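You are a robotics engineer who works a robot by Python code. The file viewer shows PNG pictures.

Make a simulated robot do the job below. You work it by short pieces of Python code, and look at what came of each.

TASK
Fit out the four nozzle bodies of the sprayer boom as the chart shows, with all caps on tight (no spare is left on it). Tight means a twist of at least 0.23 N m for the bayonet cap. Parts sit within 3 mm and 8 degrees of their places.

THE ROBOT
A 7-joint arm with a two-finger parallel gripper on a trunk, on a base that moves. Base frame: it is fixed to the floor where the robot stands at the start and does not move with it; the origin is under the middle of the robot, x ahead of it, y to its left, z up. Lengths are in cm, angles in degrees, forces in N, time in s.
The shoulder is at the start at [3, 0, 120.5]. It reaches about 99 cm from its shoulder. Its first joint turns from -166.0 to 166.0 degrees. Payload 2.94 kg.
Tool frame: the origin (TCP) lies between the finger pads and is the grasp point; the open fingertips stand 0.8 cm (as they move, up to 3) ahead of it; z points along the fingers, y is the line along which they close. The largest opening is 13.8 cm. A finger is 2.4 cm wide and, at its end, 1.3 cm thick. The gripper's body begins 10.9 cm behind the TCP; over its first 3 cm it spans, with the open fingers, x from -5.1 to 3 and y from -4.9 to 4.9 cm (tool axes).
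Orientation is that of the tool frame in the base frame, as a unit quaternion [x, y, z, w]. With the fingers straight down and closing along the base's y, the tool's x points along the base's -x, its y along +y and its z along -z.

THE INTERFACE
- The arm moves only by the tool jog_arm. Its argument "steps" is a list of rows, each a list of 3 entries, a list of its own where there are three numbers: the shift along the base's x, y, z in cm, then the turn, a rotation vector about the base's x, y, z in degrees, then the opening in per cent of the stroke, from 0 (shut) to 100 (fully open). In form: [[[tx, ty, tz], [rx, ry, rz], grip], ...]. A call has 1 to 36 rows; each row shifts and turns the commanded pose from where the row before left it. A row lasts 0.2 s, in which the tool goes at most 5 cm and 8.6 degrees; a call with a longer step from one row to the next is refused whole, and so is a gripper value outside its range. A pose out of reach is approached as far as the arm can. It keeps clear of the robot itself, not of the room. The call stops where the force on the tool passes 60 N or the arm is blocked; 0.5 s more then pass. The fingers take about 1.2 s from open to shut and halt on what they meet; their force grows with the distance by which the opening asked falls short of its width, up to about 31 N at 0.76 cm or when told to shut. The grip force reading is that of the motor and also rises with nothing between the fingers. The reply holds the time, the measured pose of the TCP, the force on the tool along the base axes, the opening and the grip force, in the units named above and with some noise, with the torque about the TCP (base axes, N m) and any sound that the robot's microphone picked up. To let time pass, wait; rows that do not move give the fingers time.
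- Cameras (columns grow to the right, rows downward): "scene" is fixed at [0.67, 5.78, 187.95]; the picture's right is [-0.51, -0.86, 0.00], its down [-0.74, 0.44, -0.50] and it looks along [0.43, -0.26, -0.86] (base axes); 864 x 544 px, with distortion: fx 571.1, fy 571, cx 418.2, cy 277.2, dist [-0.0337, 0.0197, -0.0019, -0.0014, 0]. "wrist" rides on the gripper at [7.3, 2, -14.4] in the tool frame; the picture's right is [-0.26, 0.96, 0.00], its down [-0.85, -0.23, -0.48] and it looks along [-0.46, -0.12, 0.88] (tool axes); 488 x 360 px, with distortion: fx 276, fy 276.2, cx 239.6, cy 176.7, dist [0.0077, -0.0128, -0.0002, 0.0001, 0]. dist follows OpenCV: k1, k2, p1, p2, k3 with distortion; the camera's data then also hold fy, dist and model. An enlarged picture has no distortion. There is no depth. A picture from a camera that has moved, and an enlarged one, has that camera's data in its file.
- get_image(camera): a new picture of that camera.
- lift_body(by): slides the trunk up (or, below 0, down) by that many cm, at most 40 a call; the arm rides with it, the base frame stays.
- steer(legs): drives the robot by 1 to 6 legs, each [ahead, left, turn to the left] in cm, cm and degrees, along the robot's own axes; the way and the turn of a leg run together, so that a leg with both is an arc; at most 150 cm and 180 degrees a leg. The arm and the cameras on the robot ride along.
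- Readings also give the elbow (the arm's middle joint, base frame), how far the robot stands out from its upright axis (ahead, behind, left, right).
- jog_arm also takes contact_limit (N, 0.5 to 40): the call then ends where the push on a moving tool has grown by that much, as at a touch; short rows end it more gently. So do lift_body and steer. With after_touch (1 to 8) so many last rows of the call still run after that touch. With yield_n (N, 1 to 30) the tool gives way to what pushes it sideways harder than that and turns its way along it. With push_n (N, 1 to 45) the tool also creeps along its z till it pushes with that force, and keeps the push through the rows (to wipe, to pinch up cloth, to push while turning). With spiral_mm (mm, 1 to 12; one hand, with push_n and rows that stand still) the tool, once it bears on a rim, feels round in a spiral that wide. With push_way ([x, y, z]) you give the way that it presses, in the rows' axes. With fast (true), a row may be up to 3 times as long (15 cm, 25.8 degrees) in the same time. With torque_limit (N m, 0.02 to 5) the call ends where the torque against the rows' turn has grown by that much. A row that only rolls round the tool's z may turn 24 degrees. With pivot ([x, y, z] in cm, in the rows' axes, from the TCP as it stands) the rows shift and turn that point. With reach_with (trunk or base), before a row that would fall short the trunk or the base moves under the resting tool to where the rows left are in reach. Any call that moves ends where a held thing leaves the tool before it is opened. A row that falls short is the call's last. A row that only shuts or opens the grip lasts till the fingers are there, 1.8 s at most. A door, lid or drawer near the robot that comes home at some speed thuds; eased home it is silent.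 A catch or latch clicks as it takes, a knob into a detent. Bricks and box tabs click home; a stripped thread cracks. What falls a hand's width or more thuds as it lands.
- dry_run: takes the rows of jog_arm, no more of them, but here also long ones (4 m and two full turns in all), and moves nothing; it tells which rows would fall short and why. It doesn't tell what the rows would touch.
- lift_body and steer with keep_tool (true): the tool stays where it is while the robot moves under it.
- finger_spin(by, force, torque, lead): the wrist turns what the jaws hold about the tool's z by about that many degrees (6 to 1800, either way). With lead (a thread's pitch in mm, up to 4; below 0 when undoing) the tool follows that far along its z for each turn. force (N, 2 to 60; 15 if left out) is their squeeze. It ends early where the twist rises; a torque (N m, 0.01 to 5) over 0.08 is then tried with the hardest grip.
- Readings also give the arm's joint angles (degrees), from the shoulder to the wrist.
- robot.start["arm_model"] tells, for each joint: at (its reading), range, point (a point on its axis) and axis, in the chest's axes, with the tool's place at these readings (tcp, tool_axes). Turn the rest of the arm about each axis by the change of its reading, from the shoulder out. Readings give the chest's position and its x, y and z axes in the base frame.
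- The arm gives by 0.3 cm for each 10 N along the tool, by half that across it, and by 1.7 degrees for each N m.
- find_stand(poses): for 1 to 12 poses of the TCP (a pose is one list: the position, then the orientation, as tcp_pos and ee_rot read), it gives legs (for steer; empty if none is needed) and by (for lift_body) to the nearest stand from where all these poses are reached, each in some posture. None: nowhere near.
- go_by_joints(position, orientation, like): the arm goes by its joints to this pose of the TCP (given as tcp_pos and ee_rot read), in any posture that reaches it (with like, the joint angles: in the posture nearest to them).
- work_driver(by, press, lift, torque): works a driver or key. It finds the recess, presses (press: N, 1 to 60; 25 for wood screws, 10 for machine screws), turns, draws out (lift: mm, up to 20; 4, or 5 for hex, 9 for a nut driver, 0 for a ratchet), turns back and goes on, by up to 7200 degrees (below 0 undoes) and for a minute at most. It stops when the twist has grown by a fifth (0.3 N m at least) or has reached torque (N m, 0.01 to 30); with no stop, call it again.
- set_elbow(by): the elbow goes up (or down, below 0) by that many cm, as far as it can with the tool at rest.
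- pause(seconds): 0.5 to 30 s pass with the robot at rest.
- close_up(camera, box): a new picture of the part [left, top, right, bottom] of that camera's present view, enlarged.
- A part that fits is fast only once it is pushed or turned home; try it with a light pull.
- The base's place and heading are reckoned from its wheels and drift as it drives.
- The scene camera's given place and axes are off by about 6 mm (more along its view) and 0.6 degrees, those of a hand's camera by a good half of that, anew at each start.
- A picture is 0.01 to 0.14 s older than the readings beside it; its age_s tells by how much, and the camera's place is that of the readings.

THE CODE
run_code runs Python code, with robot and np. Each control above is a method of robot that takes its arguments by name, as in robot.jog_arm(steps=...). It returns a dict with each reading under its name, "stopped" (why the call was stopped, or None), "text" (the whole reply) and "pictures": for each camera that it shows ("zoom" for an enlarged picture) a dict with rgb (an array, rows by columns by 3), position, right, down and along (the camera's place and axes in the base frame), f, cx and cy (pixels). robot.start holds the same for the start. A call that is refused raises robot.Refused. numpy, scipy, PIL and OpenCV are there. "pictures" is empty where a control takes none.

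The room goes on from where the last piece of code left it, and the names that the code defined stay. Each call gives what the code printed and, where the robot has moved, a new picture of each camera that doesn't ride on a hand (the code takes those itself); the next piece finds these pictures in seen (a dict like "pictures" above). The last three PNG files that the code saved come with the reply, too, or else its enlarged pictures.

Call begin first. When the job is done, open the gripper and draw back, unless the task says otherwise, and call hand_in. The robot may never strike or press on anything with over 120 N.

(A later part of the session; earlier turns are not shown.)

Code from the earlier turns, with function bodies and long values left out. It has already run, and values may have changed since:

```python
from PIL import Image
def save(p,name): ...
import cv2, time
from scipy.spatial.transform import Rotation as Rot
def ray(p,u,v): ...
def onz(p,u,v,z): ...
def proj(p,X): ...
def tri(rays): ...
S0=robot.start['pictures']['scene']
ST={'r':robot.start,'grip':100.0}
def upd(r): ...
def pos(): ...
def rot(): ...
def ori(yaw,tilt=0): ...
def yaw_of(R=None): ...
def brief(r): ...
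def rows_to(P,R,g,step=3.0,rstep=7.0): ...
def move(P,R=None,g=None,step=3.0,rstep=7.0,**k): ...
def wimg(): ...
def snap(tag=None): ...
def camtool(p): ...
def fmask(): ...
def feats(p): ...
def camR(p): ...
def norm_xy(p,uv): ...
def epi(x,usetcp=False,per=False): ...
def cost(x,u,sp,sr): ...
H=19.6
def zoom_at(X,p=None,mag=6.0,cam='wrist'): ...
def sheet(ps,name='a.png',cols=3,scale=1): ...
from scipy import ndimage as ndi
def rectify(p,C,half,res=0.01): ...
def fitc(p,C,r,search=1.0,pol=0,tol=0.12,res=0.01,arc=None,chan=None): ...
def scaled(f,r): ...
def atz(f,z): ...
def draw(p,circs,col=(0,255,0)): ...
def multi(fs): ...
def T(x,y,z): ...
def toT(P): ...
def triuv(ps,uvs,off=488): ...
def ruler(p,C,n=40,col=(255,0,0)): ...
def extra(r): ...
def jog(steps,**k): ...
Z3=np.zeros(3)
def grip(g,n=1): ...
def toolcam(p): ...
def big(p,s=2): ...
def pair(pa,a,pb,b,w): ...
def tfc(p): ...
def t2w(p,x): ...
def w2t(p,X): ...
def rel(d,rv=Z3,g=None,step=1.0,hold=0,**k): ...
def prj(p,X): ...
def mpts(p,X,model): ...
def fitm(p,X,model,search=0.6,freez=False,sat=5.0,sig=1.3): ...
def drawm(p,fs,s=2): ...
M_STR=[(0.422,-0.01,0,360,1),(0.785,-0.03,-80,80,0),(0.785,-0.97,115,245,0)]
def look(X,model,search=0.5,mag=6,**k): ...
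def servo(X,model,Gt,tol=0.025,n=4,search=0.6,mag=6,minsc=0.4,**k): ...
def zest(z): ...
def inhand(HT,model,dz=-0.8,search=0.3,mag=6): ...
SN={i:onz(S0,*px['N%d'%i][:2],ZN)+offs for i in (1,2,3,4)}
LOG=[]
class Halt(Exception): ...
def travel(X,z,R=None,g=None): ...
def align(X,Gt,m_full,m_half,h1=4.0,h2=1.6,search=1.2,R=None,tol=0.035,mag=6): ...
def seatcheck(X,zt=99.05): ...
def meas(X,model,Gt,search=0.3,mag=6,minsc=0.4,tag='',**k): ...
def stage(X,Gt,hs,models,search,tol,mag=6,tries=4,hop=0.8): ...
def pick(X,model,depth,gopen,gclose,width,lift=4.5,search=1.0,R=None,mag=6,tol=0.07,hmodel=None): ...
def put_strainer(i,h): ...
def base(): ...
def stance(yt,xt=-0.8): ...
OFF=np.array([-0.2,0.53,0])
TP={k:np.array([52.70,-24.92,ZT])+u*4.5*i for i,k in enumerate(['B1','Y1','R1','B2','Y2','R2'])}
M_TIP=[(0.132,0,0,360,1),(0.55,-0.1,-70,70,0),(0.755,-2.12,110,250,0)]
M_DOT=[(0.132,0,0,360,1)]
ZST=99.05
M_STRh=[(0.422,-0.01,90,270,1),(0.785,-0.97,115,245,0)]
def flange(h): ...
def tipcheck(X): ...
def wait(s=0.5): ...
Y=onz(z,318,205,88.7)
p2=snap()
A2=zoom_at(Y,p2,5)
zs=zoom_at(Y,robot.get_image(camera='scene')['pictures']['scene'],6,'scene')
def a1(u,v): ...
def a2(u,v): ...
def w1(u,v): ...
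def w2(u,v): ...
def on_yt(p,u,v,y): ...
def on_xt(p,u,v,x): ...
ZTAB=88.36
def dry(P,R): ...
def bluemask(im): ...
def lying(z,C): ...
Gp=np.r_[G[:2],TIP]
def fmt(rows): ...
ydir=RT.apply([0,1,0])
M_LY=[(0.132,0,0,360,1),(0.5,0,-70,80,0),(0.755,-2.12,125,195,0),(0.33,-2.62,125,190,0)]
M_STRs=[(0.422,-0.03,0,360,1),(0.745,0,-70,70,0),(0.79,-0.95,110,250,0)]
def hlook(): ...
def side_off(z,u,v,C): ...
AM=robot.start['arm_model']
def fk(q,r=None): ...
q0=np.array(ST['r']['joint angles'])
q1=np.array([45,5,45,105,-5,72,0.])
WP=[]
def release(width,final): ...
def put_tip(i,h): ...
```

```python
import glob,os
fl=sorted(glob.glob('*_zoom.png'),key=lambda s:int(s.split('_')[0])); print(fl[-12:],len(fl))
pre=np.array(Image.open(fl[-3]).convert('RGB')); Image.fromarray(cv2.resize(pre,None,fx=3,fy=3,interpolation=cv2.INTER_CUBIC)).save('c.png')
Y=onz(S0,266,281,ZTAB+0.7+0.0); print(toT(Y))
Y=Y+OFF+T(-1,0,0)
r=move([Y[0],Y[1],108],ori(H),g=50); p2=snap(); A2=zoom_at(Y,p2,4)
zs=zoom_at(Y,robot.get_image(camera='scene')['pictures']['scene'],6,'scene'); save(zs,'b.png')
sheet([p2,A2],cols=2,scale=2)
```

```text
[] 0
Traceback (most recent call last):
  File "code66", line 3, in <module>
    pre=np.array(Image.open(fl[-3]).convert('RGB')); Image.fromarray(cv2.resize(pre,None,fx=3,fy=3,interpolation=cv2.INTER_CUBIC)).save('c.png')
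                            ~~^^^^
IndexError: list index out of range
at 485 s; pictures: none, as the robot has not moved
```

```python
Image.fromarray(cv2.resize(LOG[6],None,fx=3,fy=3,interpolation=cv2.INTER_CUBIC)).save('c.png')
Y=onz(S0,266,281,ZTAB+0.7+0.0); print(toT(Y))
Y=Y+OFF+T(-1,0,0)
rel([0,0,3]); r=move([Y[0],Y[1],108],ori(H),g=50); p2=snap(); A2=zoom_at(Y,p2,4)
zs=zoom_at(Y,robot.get_image(camera='scene')['pictures']['scene'],6,'scene'); save(zs,'b.png')
sheet([p2,A2],cols=2,scale=2)
```

```text
[ 62.002 -19.165  89.06 ]
at 488 s; pictures: scene, c.png, b.png, a.png
```

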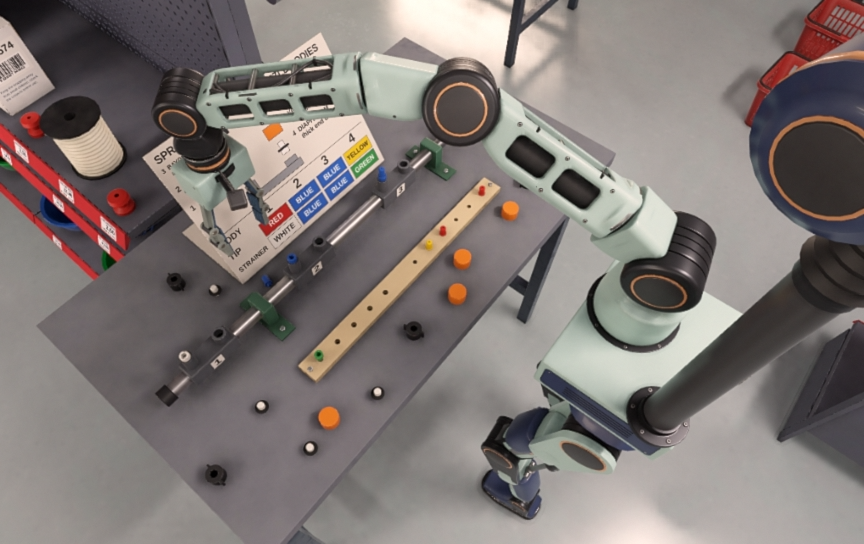

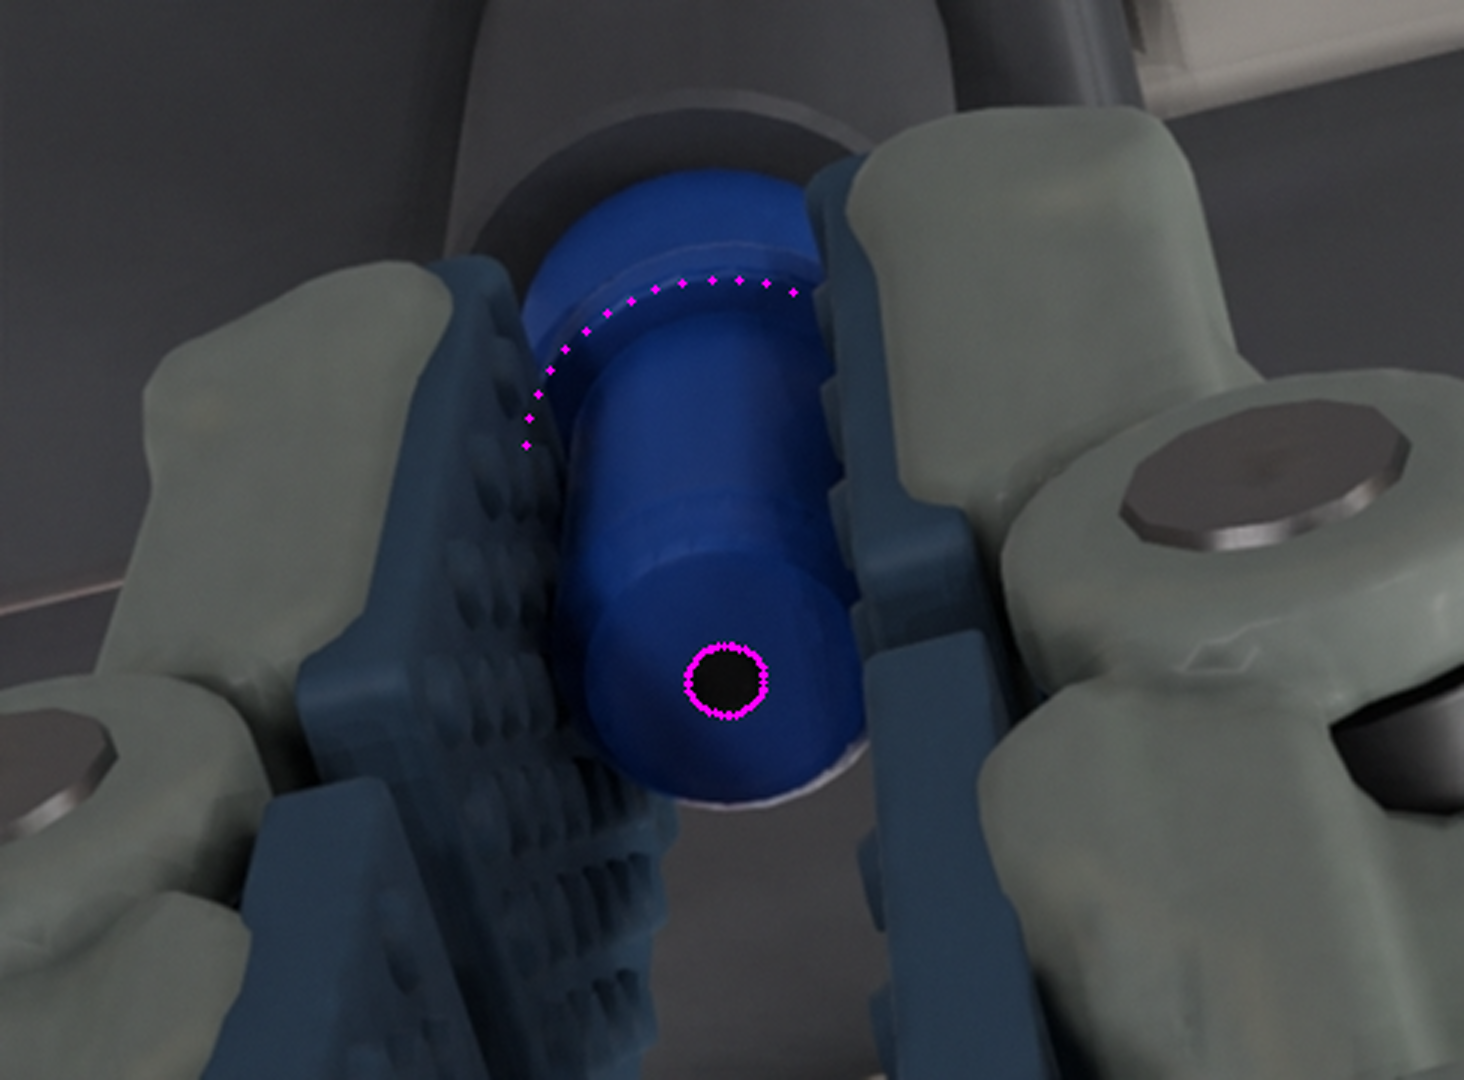

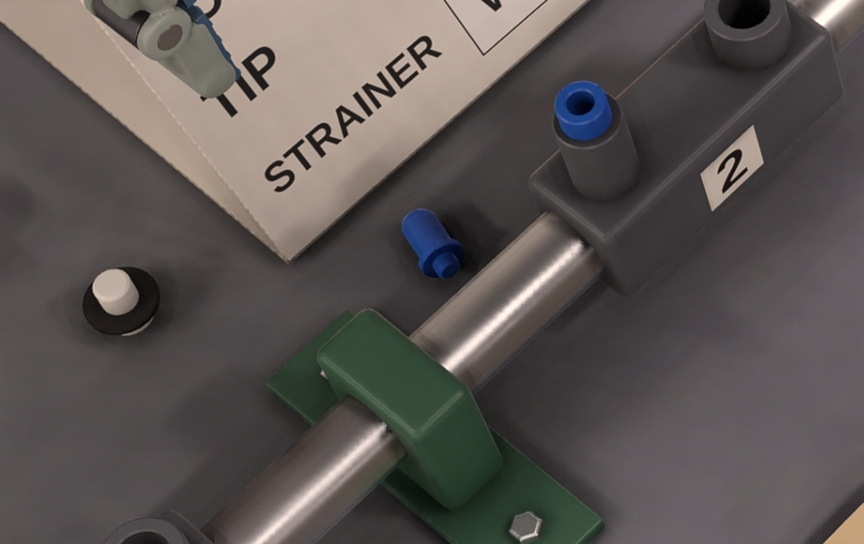

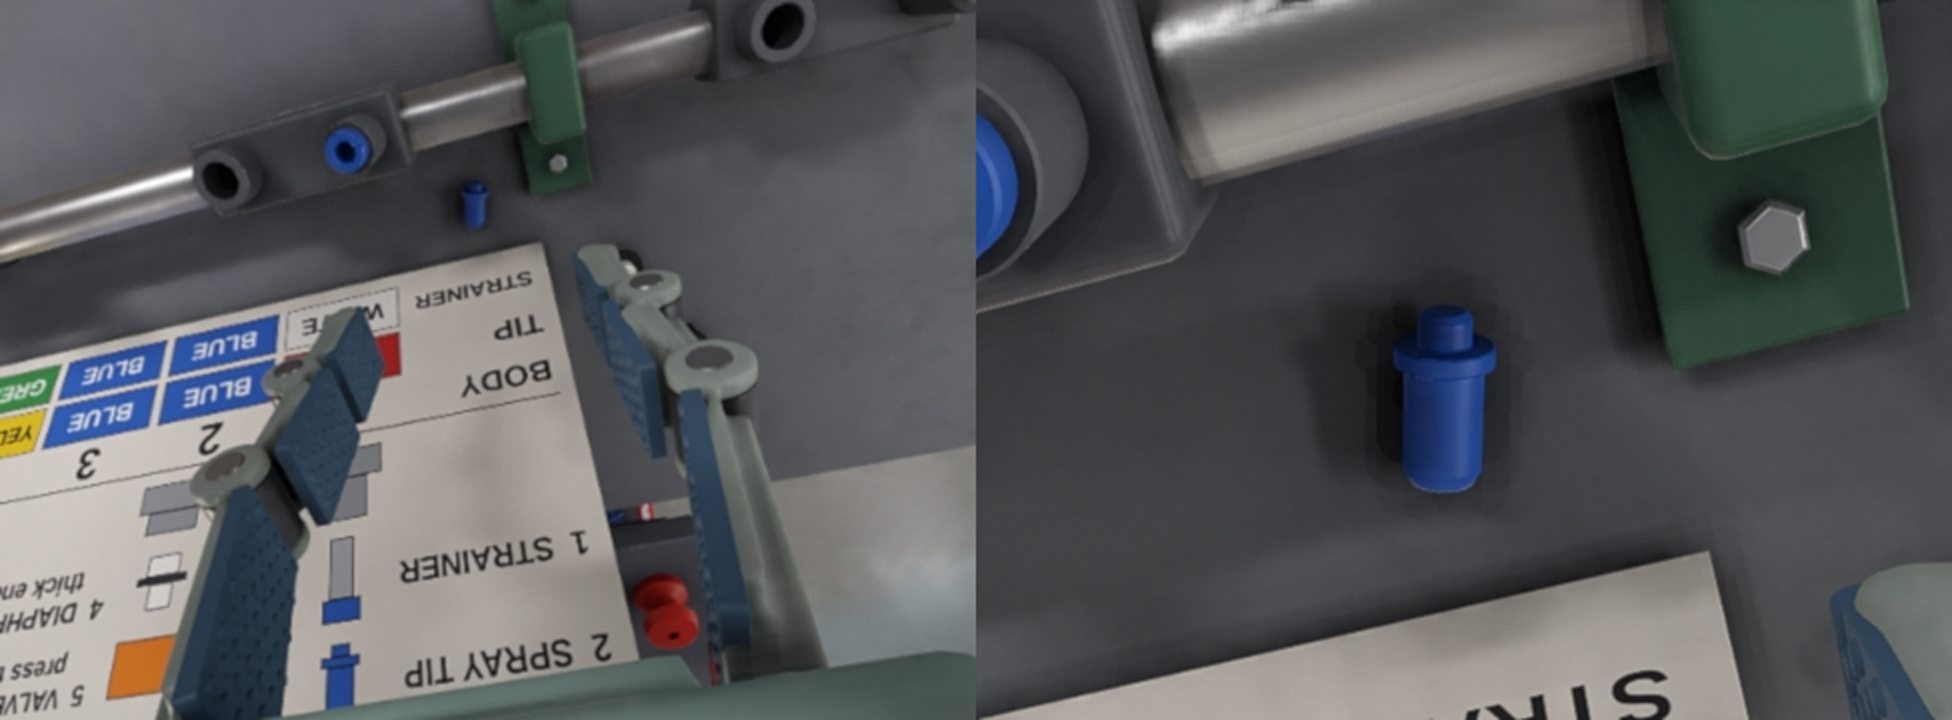

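```python
def lying(z,C,hint):
    im,n=rectify(z,C,2.2,0.01); m=bluemask(im)>0.17
    lab,k=ndi.label(ndi.binary_opening(m,iterations=2)); j=lab[n,n] or 1+np.argmax(np.bincount(lab.ravel())[1:]); m=ndi.binary_fill_holes(lab==j)
    yy,xx=np.nonzero(m); P=np.stack([xx-n,yy-n],1)*0.01+C[:2]
    c=P.mean(0); w,v=np.linalg.eigh(np.cov((P-c).T)); a=v[:,1]; a=a*np.sign(a@np.array(hint)[:2])
    for it in range(2):
        b=np.array([-a[1],a[0]]); s=(P-c)@a; t=(P-c)@b
        ss=np.arange(s.min()+0.02,s.max()-0.01,0.04); lo=np.array([t[np.abs(s-x)<0.021].min() for x in ss]); hi=np.array([t[np.abs(s-x)<0.021].max() for x in ss])
        wd=hi-lo; sf=ss[wd>wd.max()-0.08].mean(); body=(ss>sf-1.5)&(ss<sf-0.5)
        k=np.polyfit(ss[body],(hi+lo)[body]/2,1); Fc=c+a*sf+b*np.polyval(k,sf); a=a+b*k[0]; a/=np.linalg.norm(a)
    return dict(F=np.r_[Fc,C[2]],a=a,yaw=np.degrees(np.arctan2(a[1],a[0])),wb=wd[body].mean(),wf=wd.max(),smin=s.min()-sf,smax=s.max()-sf)
Yc=onz(A2,(1443-976)/2,400/2,ZTAB+0.72); L=lying(A2,Yc,T(-1,0,0)); print(L,toT(L['F']))
print('chart corner',toT(onz(A2,(1708-976)/2,551/2,ZTAB)),'bracket',toT(onz(A2,(1680-976)/2,366/2,ZTAB+0.6)))
stance(-22)
r=move(T(46,-22,114),ori(H)); g=ST['grip']=17.0
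r=jog([[Z3,[0,0,7.5],g]]*24); print(brief(r),r['joint angles'])
RP=ori(L['yaw']); print(yaw_of(RP))
Pg=L['F']-1.52*np.r_[L['a'],0]
r=move([Pg[0],Pg[1],114],RP,step=2); print(brief(r),r['joint angles'])
p=snap(); z=zoom_at(Yc,p,4); L=lying(z,Yc,T(-1,0,0)); print(L,toT(L['F']))
sheet([p,z],cols=2,scale=2)
```

```text
{'F': array([63.676,  2.613, 89.08 ]), 'a': array([-0.998, -0.06 ]), 'yaw': np.float64(-176.54120446392594), 'wb': np.float64(1.2736169004545836), 'wf': np.float64(1.5849549628926536), 'smin': np.float64(-2.080000000000002), 'smax': np.float64(0.7293585819056134)} [ 60.863 -18.898  89.08 ]
chart corner [ 65.08  -15.679  88.36 ] bracket [ 61.977 -15.503  88.96 ]
  base (array([ -0.728, -21.778]), 19.8) [] t 493.5 pos [ 47.76 -11.63 109.96] ypr [19.34 -0.17 -0.32] F [1.0, 0.1, 0.2] T [-0.07, -0.02, 0.02] open 6.87 gf 0.0 stop None
t 500.8 pos [ 50.7   -5.46 114.12] ypr [-160.08   -0.13   -0.09] F [0.8, -0.5, -0.9] T [0.01, -0.01, 0.01] open 2.36 gf 0.0 stop None [60.5, 40.1, 85.6, 105.7, -41.8, 75.2, -143.7]
[-176.541    0.      -0.   ]
t 503.1 pos [ 65.21   2.92 113.94] ypr [-176.68    0.11   -0.  ] F [0.2, 1.0, 0.7] T [-0.02, -0.02, 0.02] open 2.36 gf 0.1 stop None [28.1, 54.4, 66.5, 64.6, -48.1, 87.7, -135.7]
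{'F': array([63.911,  2.691, 89.08 ]), 'a': array([-0.999, -0.054]), 'yaw': np.float64(-176.93099003478963), 'wb': np.float64(1.2891568310998247), 'wf': np.float64(1.5941301776922732), 'smin': np.float64(-2.020000000000002), 'smax': np.float64(0.7386471321060146)} [ 61.11  -18.904  89.08 ]
at 504 s; pictures: scene, a.png
```

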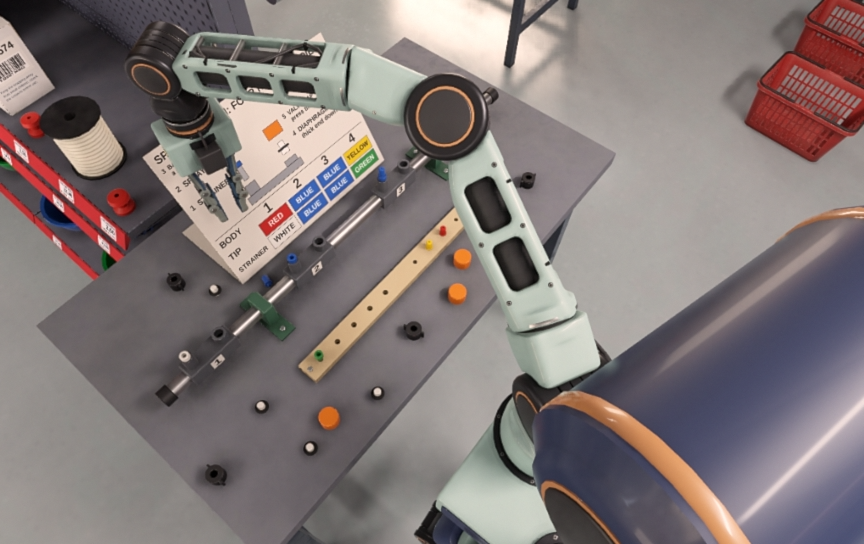

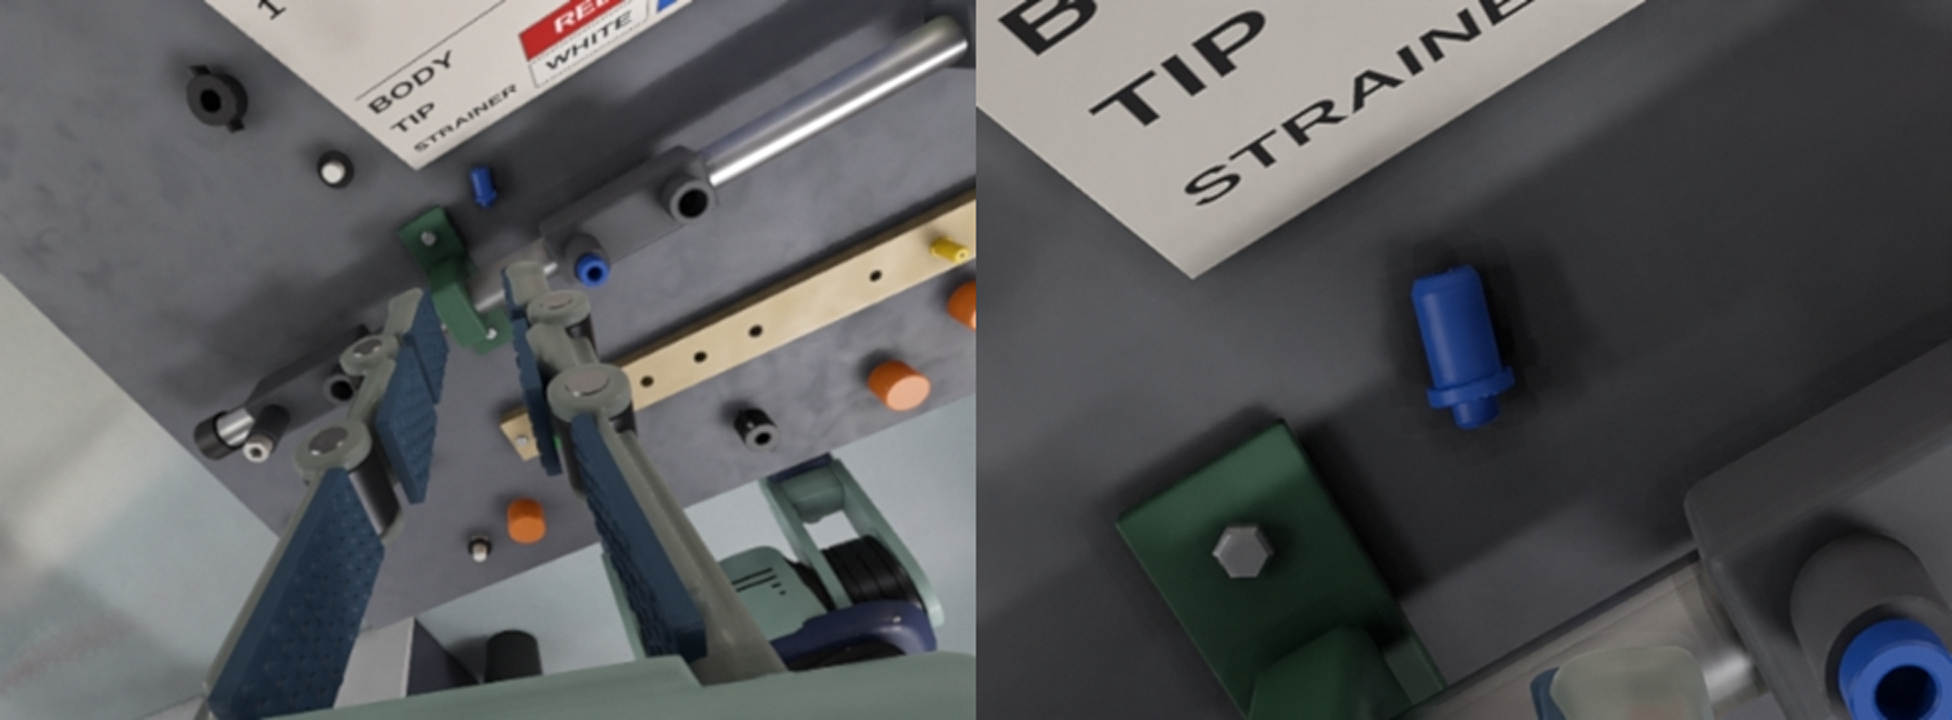

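```python
YA=-176.7; a=np.array([np.cos(np.radians(YA)),np.sin(np.radians(YA)),0]); RP=ori(YA,-4)
Pg=np.r_[(L['F']-1.52*a)[:2],ZTAB]-RP.apply(Gp)
r=move([Pg[0],Pg[1],102],RP,step=1.5,contact_limit=3); print(brief(r))
LOG.clear()
for hh in (5.0,2.0,0.6):
    wait(); z=zoom_at(L['F']-a*0.7,None,5); L2=lying(z,L['F']-a*0.7,a); LOG.append(z['rgb'])
    print(toT(L2['F']),L2['yaw'].round(1),L2['wb'].round(2),L2['wf'].round(2))
    if abs(L2['wf']-1.58)>0.12 or np.linalg.norm(L2['F']-L['F'])>0.5: print('doubt'); break
    L=L2; tg=np.r_[(L['F']-1.52*a)[:2],ZTAB+hh]; d=tg-t2w(z,Gp); print(d)
    r=rel(d,step=0.4,contact_limit=2.5); print(brief(r))
    if r['stopped']: break
wait(); z=zoom_at(L['F']-a*0.7,None,5); LOG.append(z['rgb']); sheet(LOG,cols=4)
zs=zoom_at(pos()+[3,0,8],robot.get_image(camera='scene')['pictures']['scene'],3,'scene'); save(zs,'b.png')
```

```text
t 508.9 pos [ 65.37   2.6  101.95] ypr [-176.67    4.01   -0.23] F [0.0, -0.4, -0.4] T [0.0, 0.03, -0.01] open 2.36 gf 0.1 stop None
[ 61.112 -18.857  89.08 ] -177.1 1.26 1.57
[ 0.251 -0.033 -6.407]
t 513.2 pos [65.51  2.56 95.41] ypr [-176.67    4.01   -0.23] F [0.0, 0.3, -0.6] T [0.0, 0.0, 0.04] open 2.36 gf 0.0 stop None
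[ 61.057 -18.881  89.08 ] -177.5 1.26 1.57
[-0.003  0.026 -2.886]
t 515.8 pos [65.64  2.53 92.59] ypr [-176.67    4.01   -0.23] F [0.5, -0.6, 0.3] T [0.03, -0.01, -0.02] open 2.36 gf 0.1 stop None
[ 60.999 -18.948  89.08 ] -177.5 1.25 1.57
[-0.084  0.071 -1.441]
t 517.5 pos [65.51  2.53 91.11] ypr [-176.67    4.01   -0.23] F [-0.1, -1.0, -0.8] T [-0.02, 0.0, 0.01] open 2.36 gf 0.0 stop None
at 518 s; pictures: scene, a.png, b.png
```

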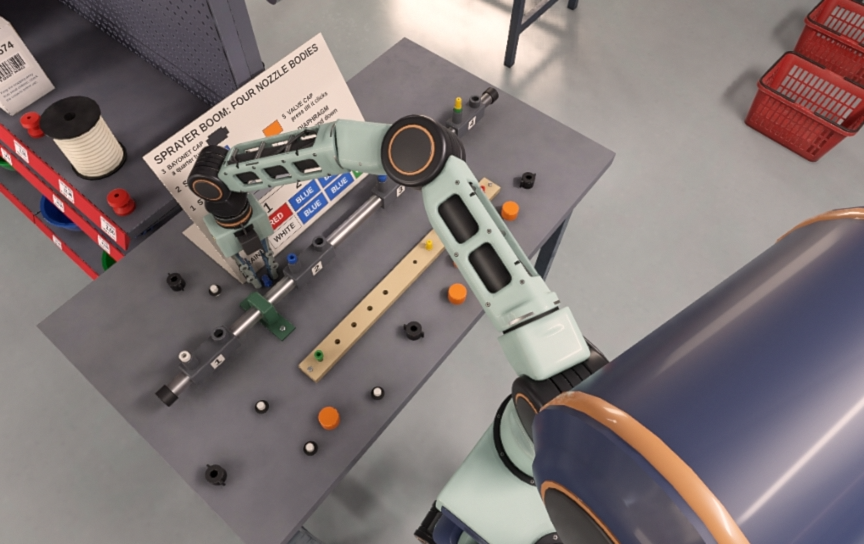

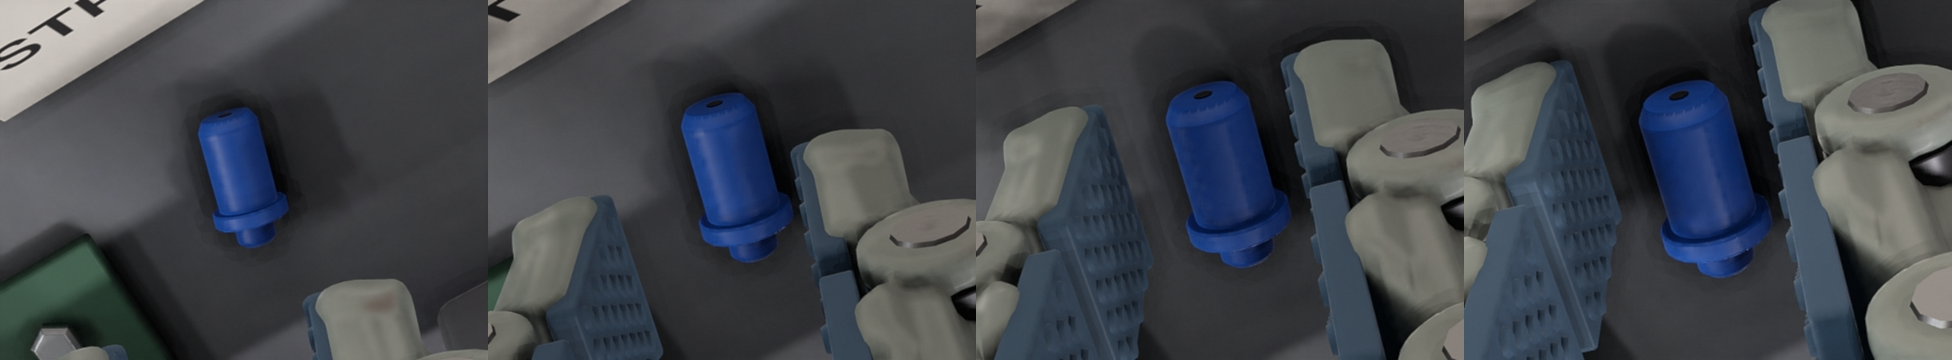

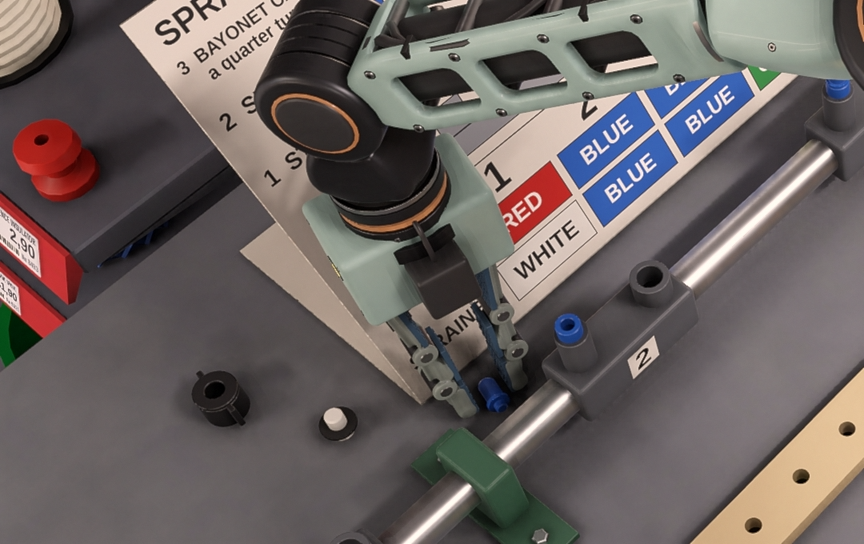

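```python
L=lying(z,L['F']-a*0.7,a); d=np.r_[(L['F']-1.52*a)[:2],ZTAB]-t2w(z,Gp); print(w2t(z,L['F']),d)
r=rel([d[0]*0.7,d[1]*0.7,-0.1],step=0.06,contact_limit=3)
r=rel([0,0,-0.6],step=0.05,contact_limit=3.5); print(brief(r)); r=wait(); print(r['mean force'])
z=zoom_at(L['F']-a*0.7,None,5); L=lying(z,L['F']-a*0.7,a); FT=w2t(z,L['F']); print('flange in tool',FT); b=z['rgb']
if FT[0]<-1.38:
    grip(12); r=wait(); grip(3.5); r=wait(); print(brief(r),r['mean force']); c=zoom_at(L['F']-a*0.7,None,5)
    r=rel([0,0,1.0],step=0.2); r=rel([0,0,8],step=1.0); r=rel(T(-8,0,12),step=2); r=wait(); print(brief(r))
    p=snap(); HZ=zoom_at(t2w(p,[-0.7,-0.18,1.9]),p,6); sheet([b,c,HZ],cols=3,scale=1.3)
```

```text
[-1.546 -0.125  2.241] [-0.078 -0.04  -0.582]
  NOTE: ["stopped in row 7: the force on the tool changed by as much as was asked; the commanded pose now lies on the row's line, as far along as the tool got"]
t 520.7 pos [65.35  2.6  91.04] ypr [-176.67    4.01   -0.23] F [0.5, -0.3, 0.5] T [0.03, 0.0, -0.02] open 2.36 gf 0.1 stop stopped in row 7: the force on the tool changed by as much as was asked; the commanded pose now lies on the row's line, as far along as the tool got
[-0.33, 0.13, 0.02]
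flange in tool [-1.356 -0.004  1.963]
at 521 s; pictures: scene, 912_zoom.png
```

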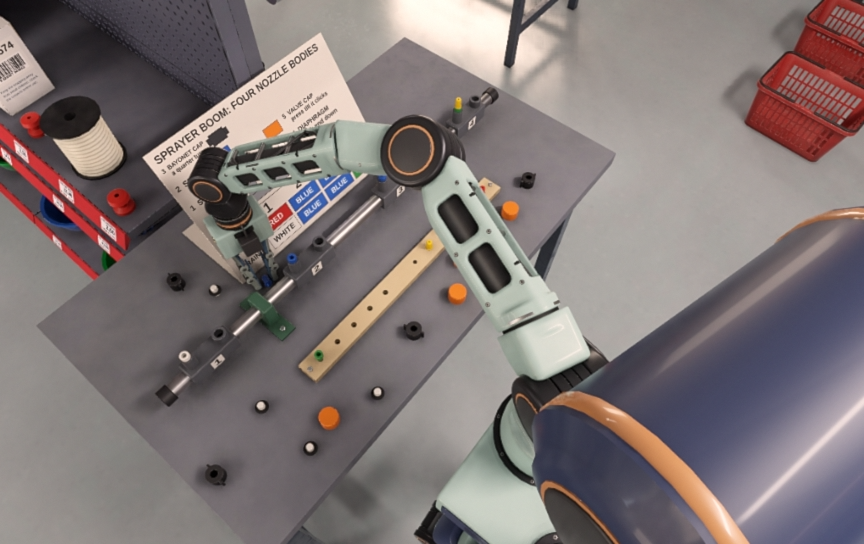

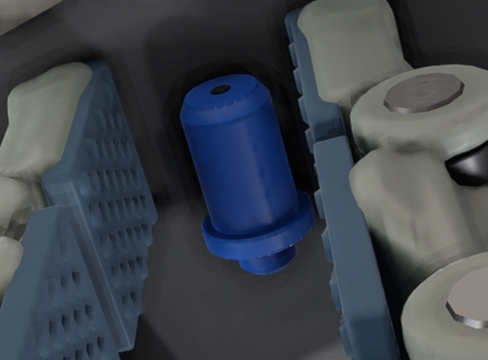

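```python
for it in range(3):
    d=rot().apply([FT[0]+1.52,FT[1]+0.16,0]); rel([d[0]*0.8,d[1]*0.8,0.3],step=0.2)
    r=rel([0,0,-0.8],step=0.05,contact_limit=3.5); r=wait(); print(brief(r))
    z=zoom_at(L['F']-a*0.7,None,5); L=lying(z,L['F']-a*0.7,a); FT=w2t(z,L['F']); print('flange in tool',FT); b=z['rgb']
    if -1.7<FT[0]<-1.42 and abs(FT[1]+0.16)<0.13: break
if FT[0]<-1.4:
    grip(12); r=wait(); grip(3.5); r=wait(); print(brief(r),r['mean force']); c=zoom_at(L['F']-a*0.7,None,5)
    r=rel([0,0,1.0],step=0.2); r=rel([0,0,13],step=1.0); r=rel(T(-8,0,8),step=2); r=wait(); print(brief(r))
    p=snap(); HZ=zoom_at(t2w(p,[-0.7,-0.18,1.9]),p,6); sheet([b,c,HZ],cols=3,scale=1.3)
```

```text
NOTE: ["stopped in row 9: the force on the tool changed by as much as was asked; the commanded pose now lies on the row's line, as far along as the tool got"]
t 524.6 pos [65.56  2.63 90.98] ypr [-176.67    4.01   -0.23] F [-0.4, 1.0, -0.2] T [0.01, 0.0, 0.01] open 2.36 gf 0.2 stop None
flange in tool [-1.635 -0.15   2.161]
t 526.9 pos [65.55  2.62 90.95] ypr [-176.67    4.13   -0.01] F [-0.1, 0.3, 0.3] T [-0.01, -0.01, 0.01] open 1.20 gf 21.4 stop None [-0.11, -0.36, 0.34]
t 533.4 pos [ 57.97  -0.1  112.96] ypr [-176.67    4.24   -0.24] F [-0.2, 0.2, -0.6] T [0.01, 0.01, 0.01] open 1.20 gf 21.0 stop None
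at 534 s; pictures: scene, a.png
```

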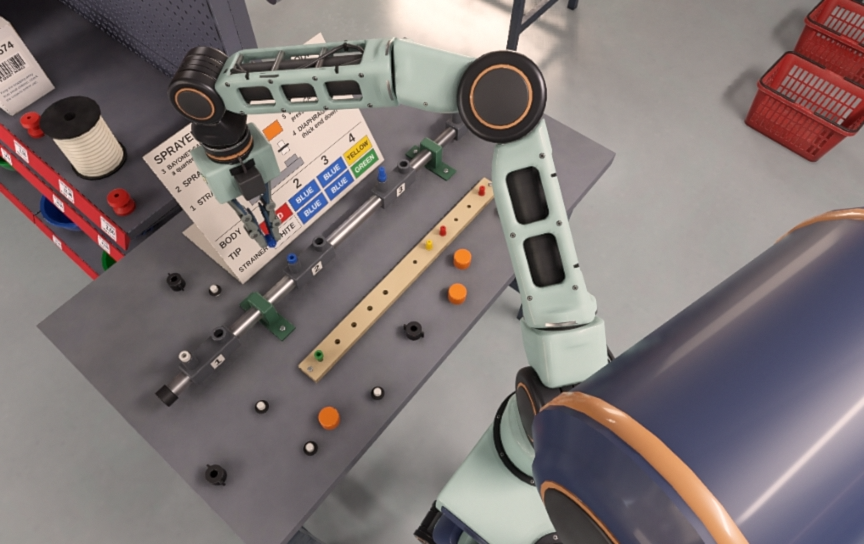

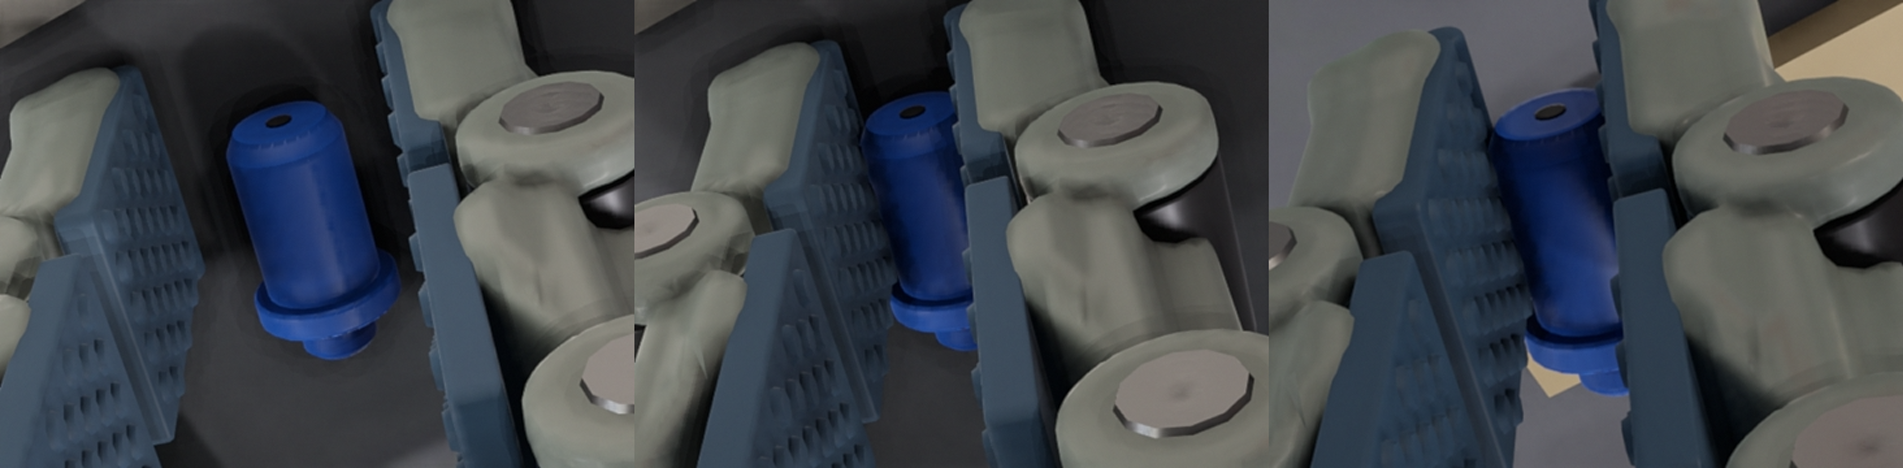

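```python
r=move(T(52,-23,116),ori(H+180)); print(brief(r),r['joint angles'])
r=upd(robot.steer(legs=[[-15.0,0,0]])); print(base(),extra(r)); wait(1)
r=move(T(40,-23,116),ori(H+180)); g=ST['grip']
rows=[[T(8,0,-4)/18,-ydir*5,g]]*18
t=robot.dry_run(steps=fmt(rows+[[T(5.5,0,-4)/2,Z3,g]]*2+[[[0,0,-8],Z3,g]]))['text']; print(t)
if 'every row' in t:
    r=jog(rows); print(brief(r),r['joint angles'],r['elbow'])
    RH=ori(H+180,91); r=move(T(50,-23,107),RH,step=1.5); print((rot()*RH.inv()).as_rotvec(degrees=True))
    p=snap(); zh=zoom_at(t2w(p,[-0.7,-0.18,2.1]),p,6)
    XS=T(55.9,-22.8,98.45); VS4=[]
    for q in [(50,-17.5,104),(53.3,-16.7,103)]:
        r=move(T(*q),RH,step=1.5); p=snap(); VS4.append(zoom_at(XS,p,5))
    sheet([zh]+VS4,cols=3,scale=1.3)
```

```text
t 535.0 pos [ 56.89  -4.19 115.83] ypr [-160.3     0.11   -0.02] F [-0.1, 0.2, 0.1] T [-0.03, 0.02, -0.01] open 1.20 gf 21.5 stop None [50.2, 43.3, 77.5, 90.7, -42.5, 81.1, -148.8]
(array([-15.224, -22.274]), 19.8) []
every row is in reach
t 544.5 pos [ 52.85  -5.7  112.1 ] ypr [-89.81 -70.21  90.28] F [0.3, -0.1, -0.3] T [0.01, -0.01, 0.01] open 1.20 gf 21.9 stop None [-29.5, 45.2, -33.7, 134.6, 4.0, -83.0, -157.2] [15.54, -5.23, 143.85]
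[-0.036  0.172 -0.222]
at 550 s; pictures: scene, a.png
```

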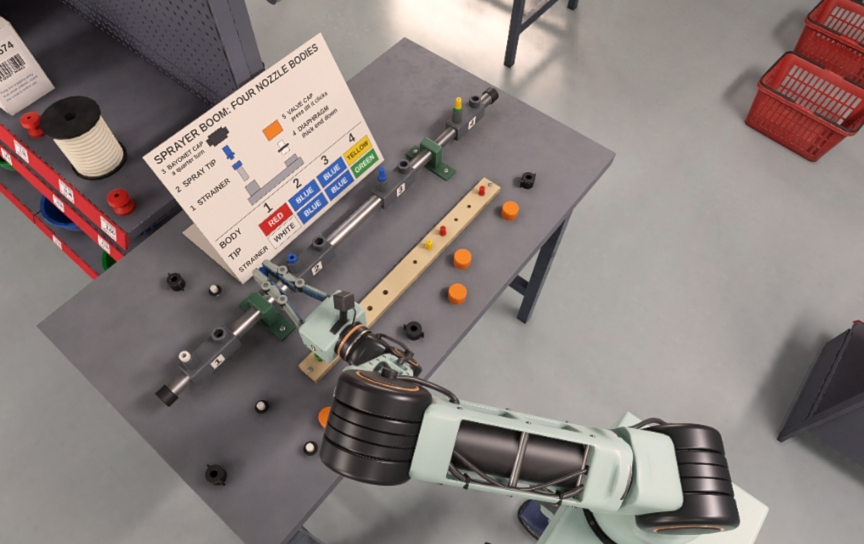

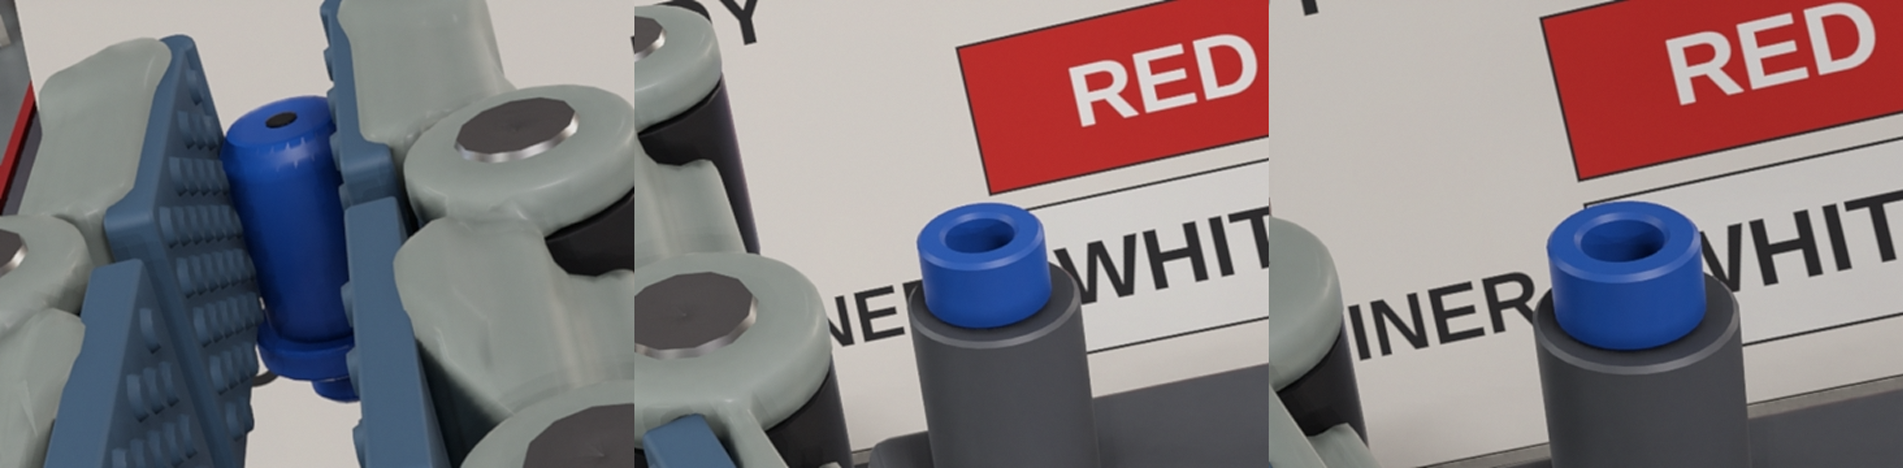

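```python
for zt in (1.9,2.05,2.2):
    o,w=ray(zh,281/1.3,120/1.3); P,Rt=tfc(zh); ot=Rt.inv().apply(o-P); wt=Rt.inv().apply(w); hd=ot+wt*(zt-ot[2])/wt[2]
    f=fitm(zh,t2w(zh,hd),M_DOT,0.1); f2=fitm(zh,f['C'],M_LY,0.02); print(zt,w2t(zh,f['C']),f2['off'],'spigot end',w2t(zh,f['C']-[0,0,2.62]))
    if zt==2.05: Gs=w2t(zh,f['C']-[0,0,2.62])
uv=[((979-634)/1.3,237/1.3),((1622-1269)/1.3,240/1.3)]; XX=[]
for z,q in zip(VS4,uv):
    f=fitm(z,onz(z,*q,98.45),M_STRs,0.25); f2=fitm(z,f['C'],M_STRs,0.03,freez=True); print(toT(f['C']),'%.2f'%f['score'],'free',toT(f2['C'])); XX+= [f['C'],f2['C']]
XS=np.mean(XX,0); print(toT(XS))
r=move(pos()+[0,0,1.5],RH); r=move(XS+[0,0,2.5]-RH.apply(Gs),RH,step=1.0); print((rot()*RH.inv()).as_rotvec(degrees=True))
LOG.clear()
p=snap(); d=XS-t2w(p,Gs); r=rel(d+[0,0,1.0],step=0.2,contact_limit=2.5)
def hlook():
    p=snap(); z=zoom_at(XS+[0,0,0.4],p,6); f=fitm(z,XS,[(0.422,-0.03,20,180,1),(0.745,0,25,80,0),(0.79,-0.95,120,180,0)],0.3); f2=fitm(z,f['C'],f['model'],0.03,freez=True)
    d=f['C']-t2w(z,Gs); print(toT(f['C']),'%.2f'%f['score'],'free',toT(f2['C']-t2w(z,Gs)),'d',toT(d),'by readings',toT(XS-t2w(z,Gs)),toT(XS-pos()-rot().apply(Gs)),ST['r']['mean force'])
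    LOG.append(drawm(z,[f],2)); return z,d
z,d=hlook(); sheet(LOG,cols=1)
```

```text
1.9 [ 0.472 -0.168  1.904] [(np.float64(0.004), 1.0), (np.float64(-0.02), 0.0), (np.float64(-0.024), 0.17), (np.float64(-0.026), 0.0)] spigot end [-2.148 -0.168  1.868]
2.05 [ 0.409 -0.187  2.054] [(np.float64(0.004), 1.0), (np.float64(-0.019), 0.16), (np.float64(-0.005), 0.56), (np.float64(-0.007), 0.76)] spigot end [-2.21  -0.187  2.018]
2.2 [ 0.347 -0.207  2.203] [(np.float64(0.001), 0.93), (np.float64(-0.011), 0.89), (np.float64(0.005), 0.44), (np.float64(0.004), 0.76)] spigot end [-2.273 -0.207  2.167]
[ 55.714 -23.093  98.45 ] 0.95 free [ 55.896 -23.125  98.336]
[ 55.68  -23.101  98.45 ] 0.94 free [ 55.781 -23.128  98.382]
[ 55.767 -23.111  98.405]
[ 0.001 -0.069  0.27 ]
[ 55.715 -23.136  98.405] 0.67 free [ 0.166  0.063 -1.187] d [-0.133  0.009 -0.997] by readings [-0.081  0.034 -0.997] [-0.107 -0.047 -1.174] [0.04, -0.07, -0.38]
at 556 s; pictures: scene, a.png
```

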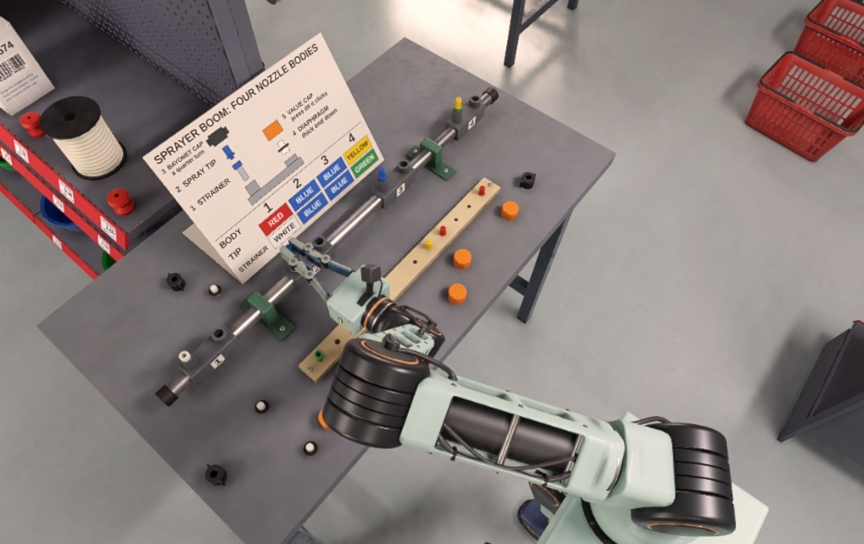

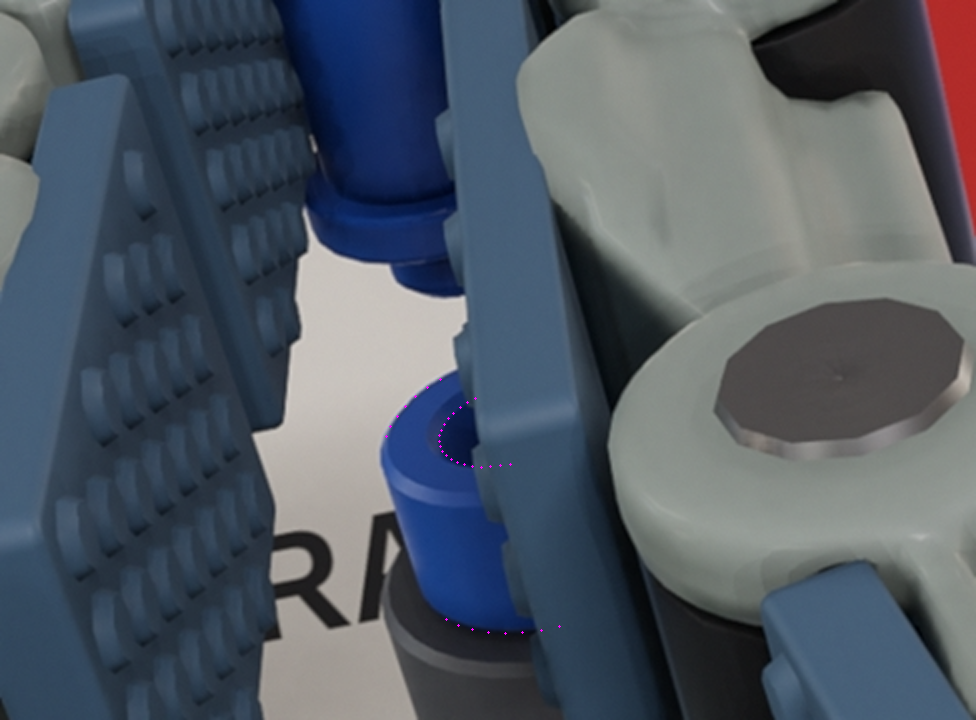

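```python
Gs=np.array([-2.24,-0.197,2.09]); LOG.clear()
r=rel(T(-0.05,0,-0.75),step=0.15,contact_limit=2.5); z,d=hlook()
dt=toT(d)
if abs(dt[1])<0.07 and -0.25<dt[0]<0.05:
    r=rel(T(0.4*(dt[0]+0.08),0.6*dt[1],-1.0),step=0.05,contact_limit=2.5); print(brief(r)); r=wait(4); print(r['mean force'])
    p=snap(); z=zoom_at(XS+[0,0,0.3],p,6); LOG.append(big(z)); print(toT(XS-t2w(z,Gs)),toT(XS-pos()-rot().apply(Gs)))
sheet(LOG,cols=2)
```

```text
[ 55.923 -22.98   98.405] 0.65 free [ 0.236  0.033 -0.443] d [ 0.117  0.011 -0.372] by readings [-0.038 -0.12  -0.372] [-0.014 -0.01  -0.405] [-0.03, -0.45, -0.22]
at 558 s; pictures: scene, a.png
```

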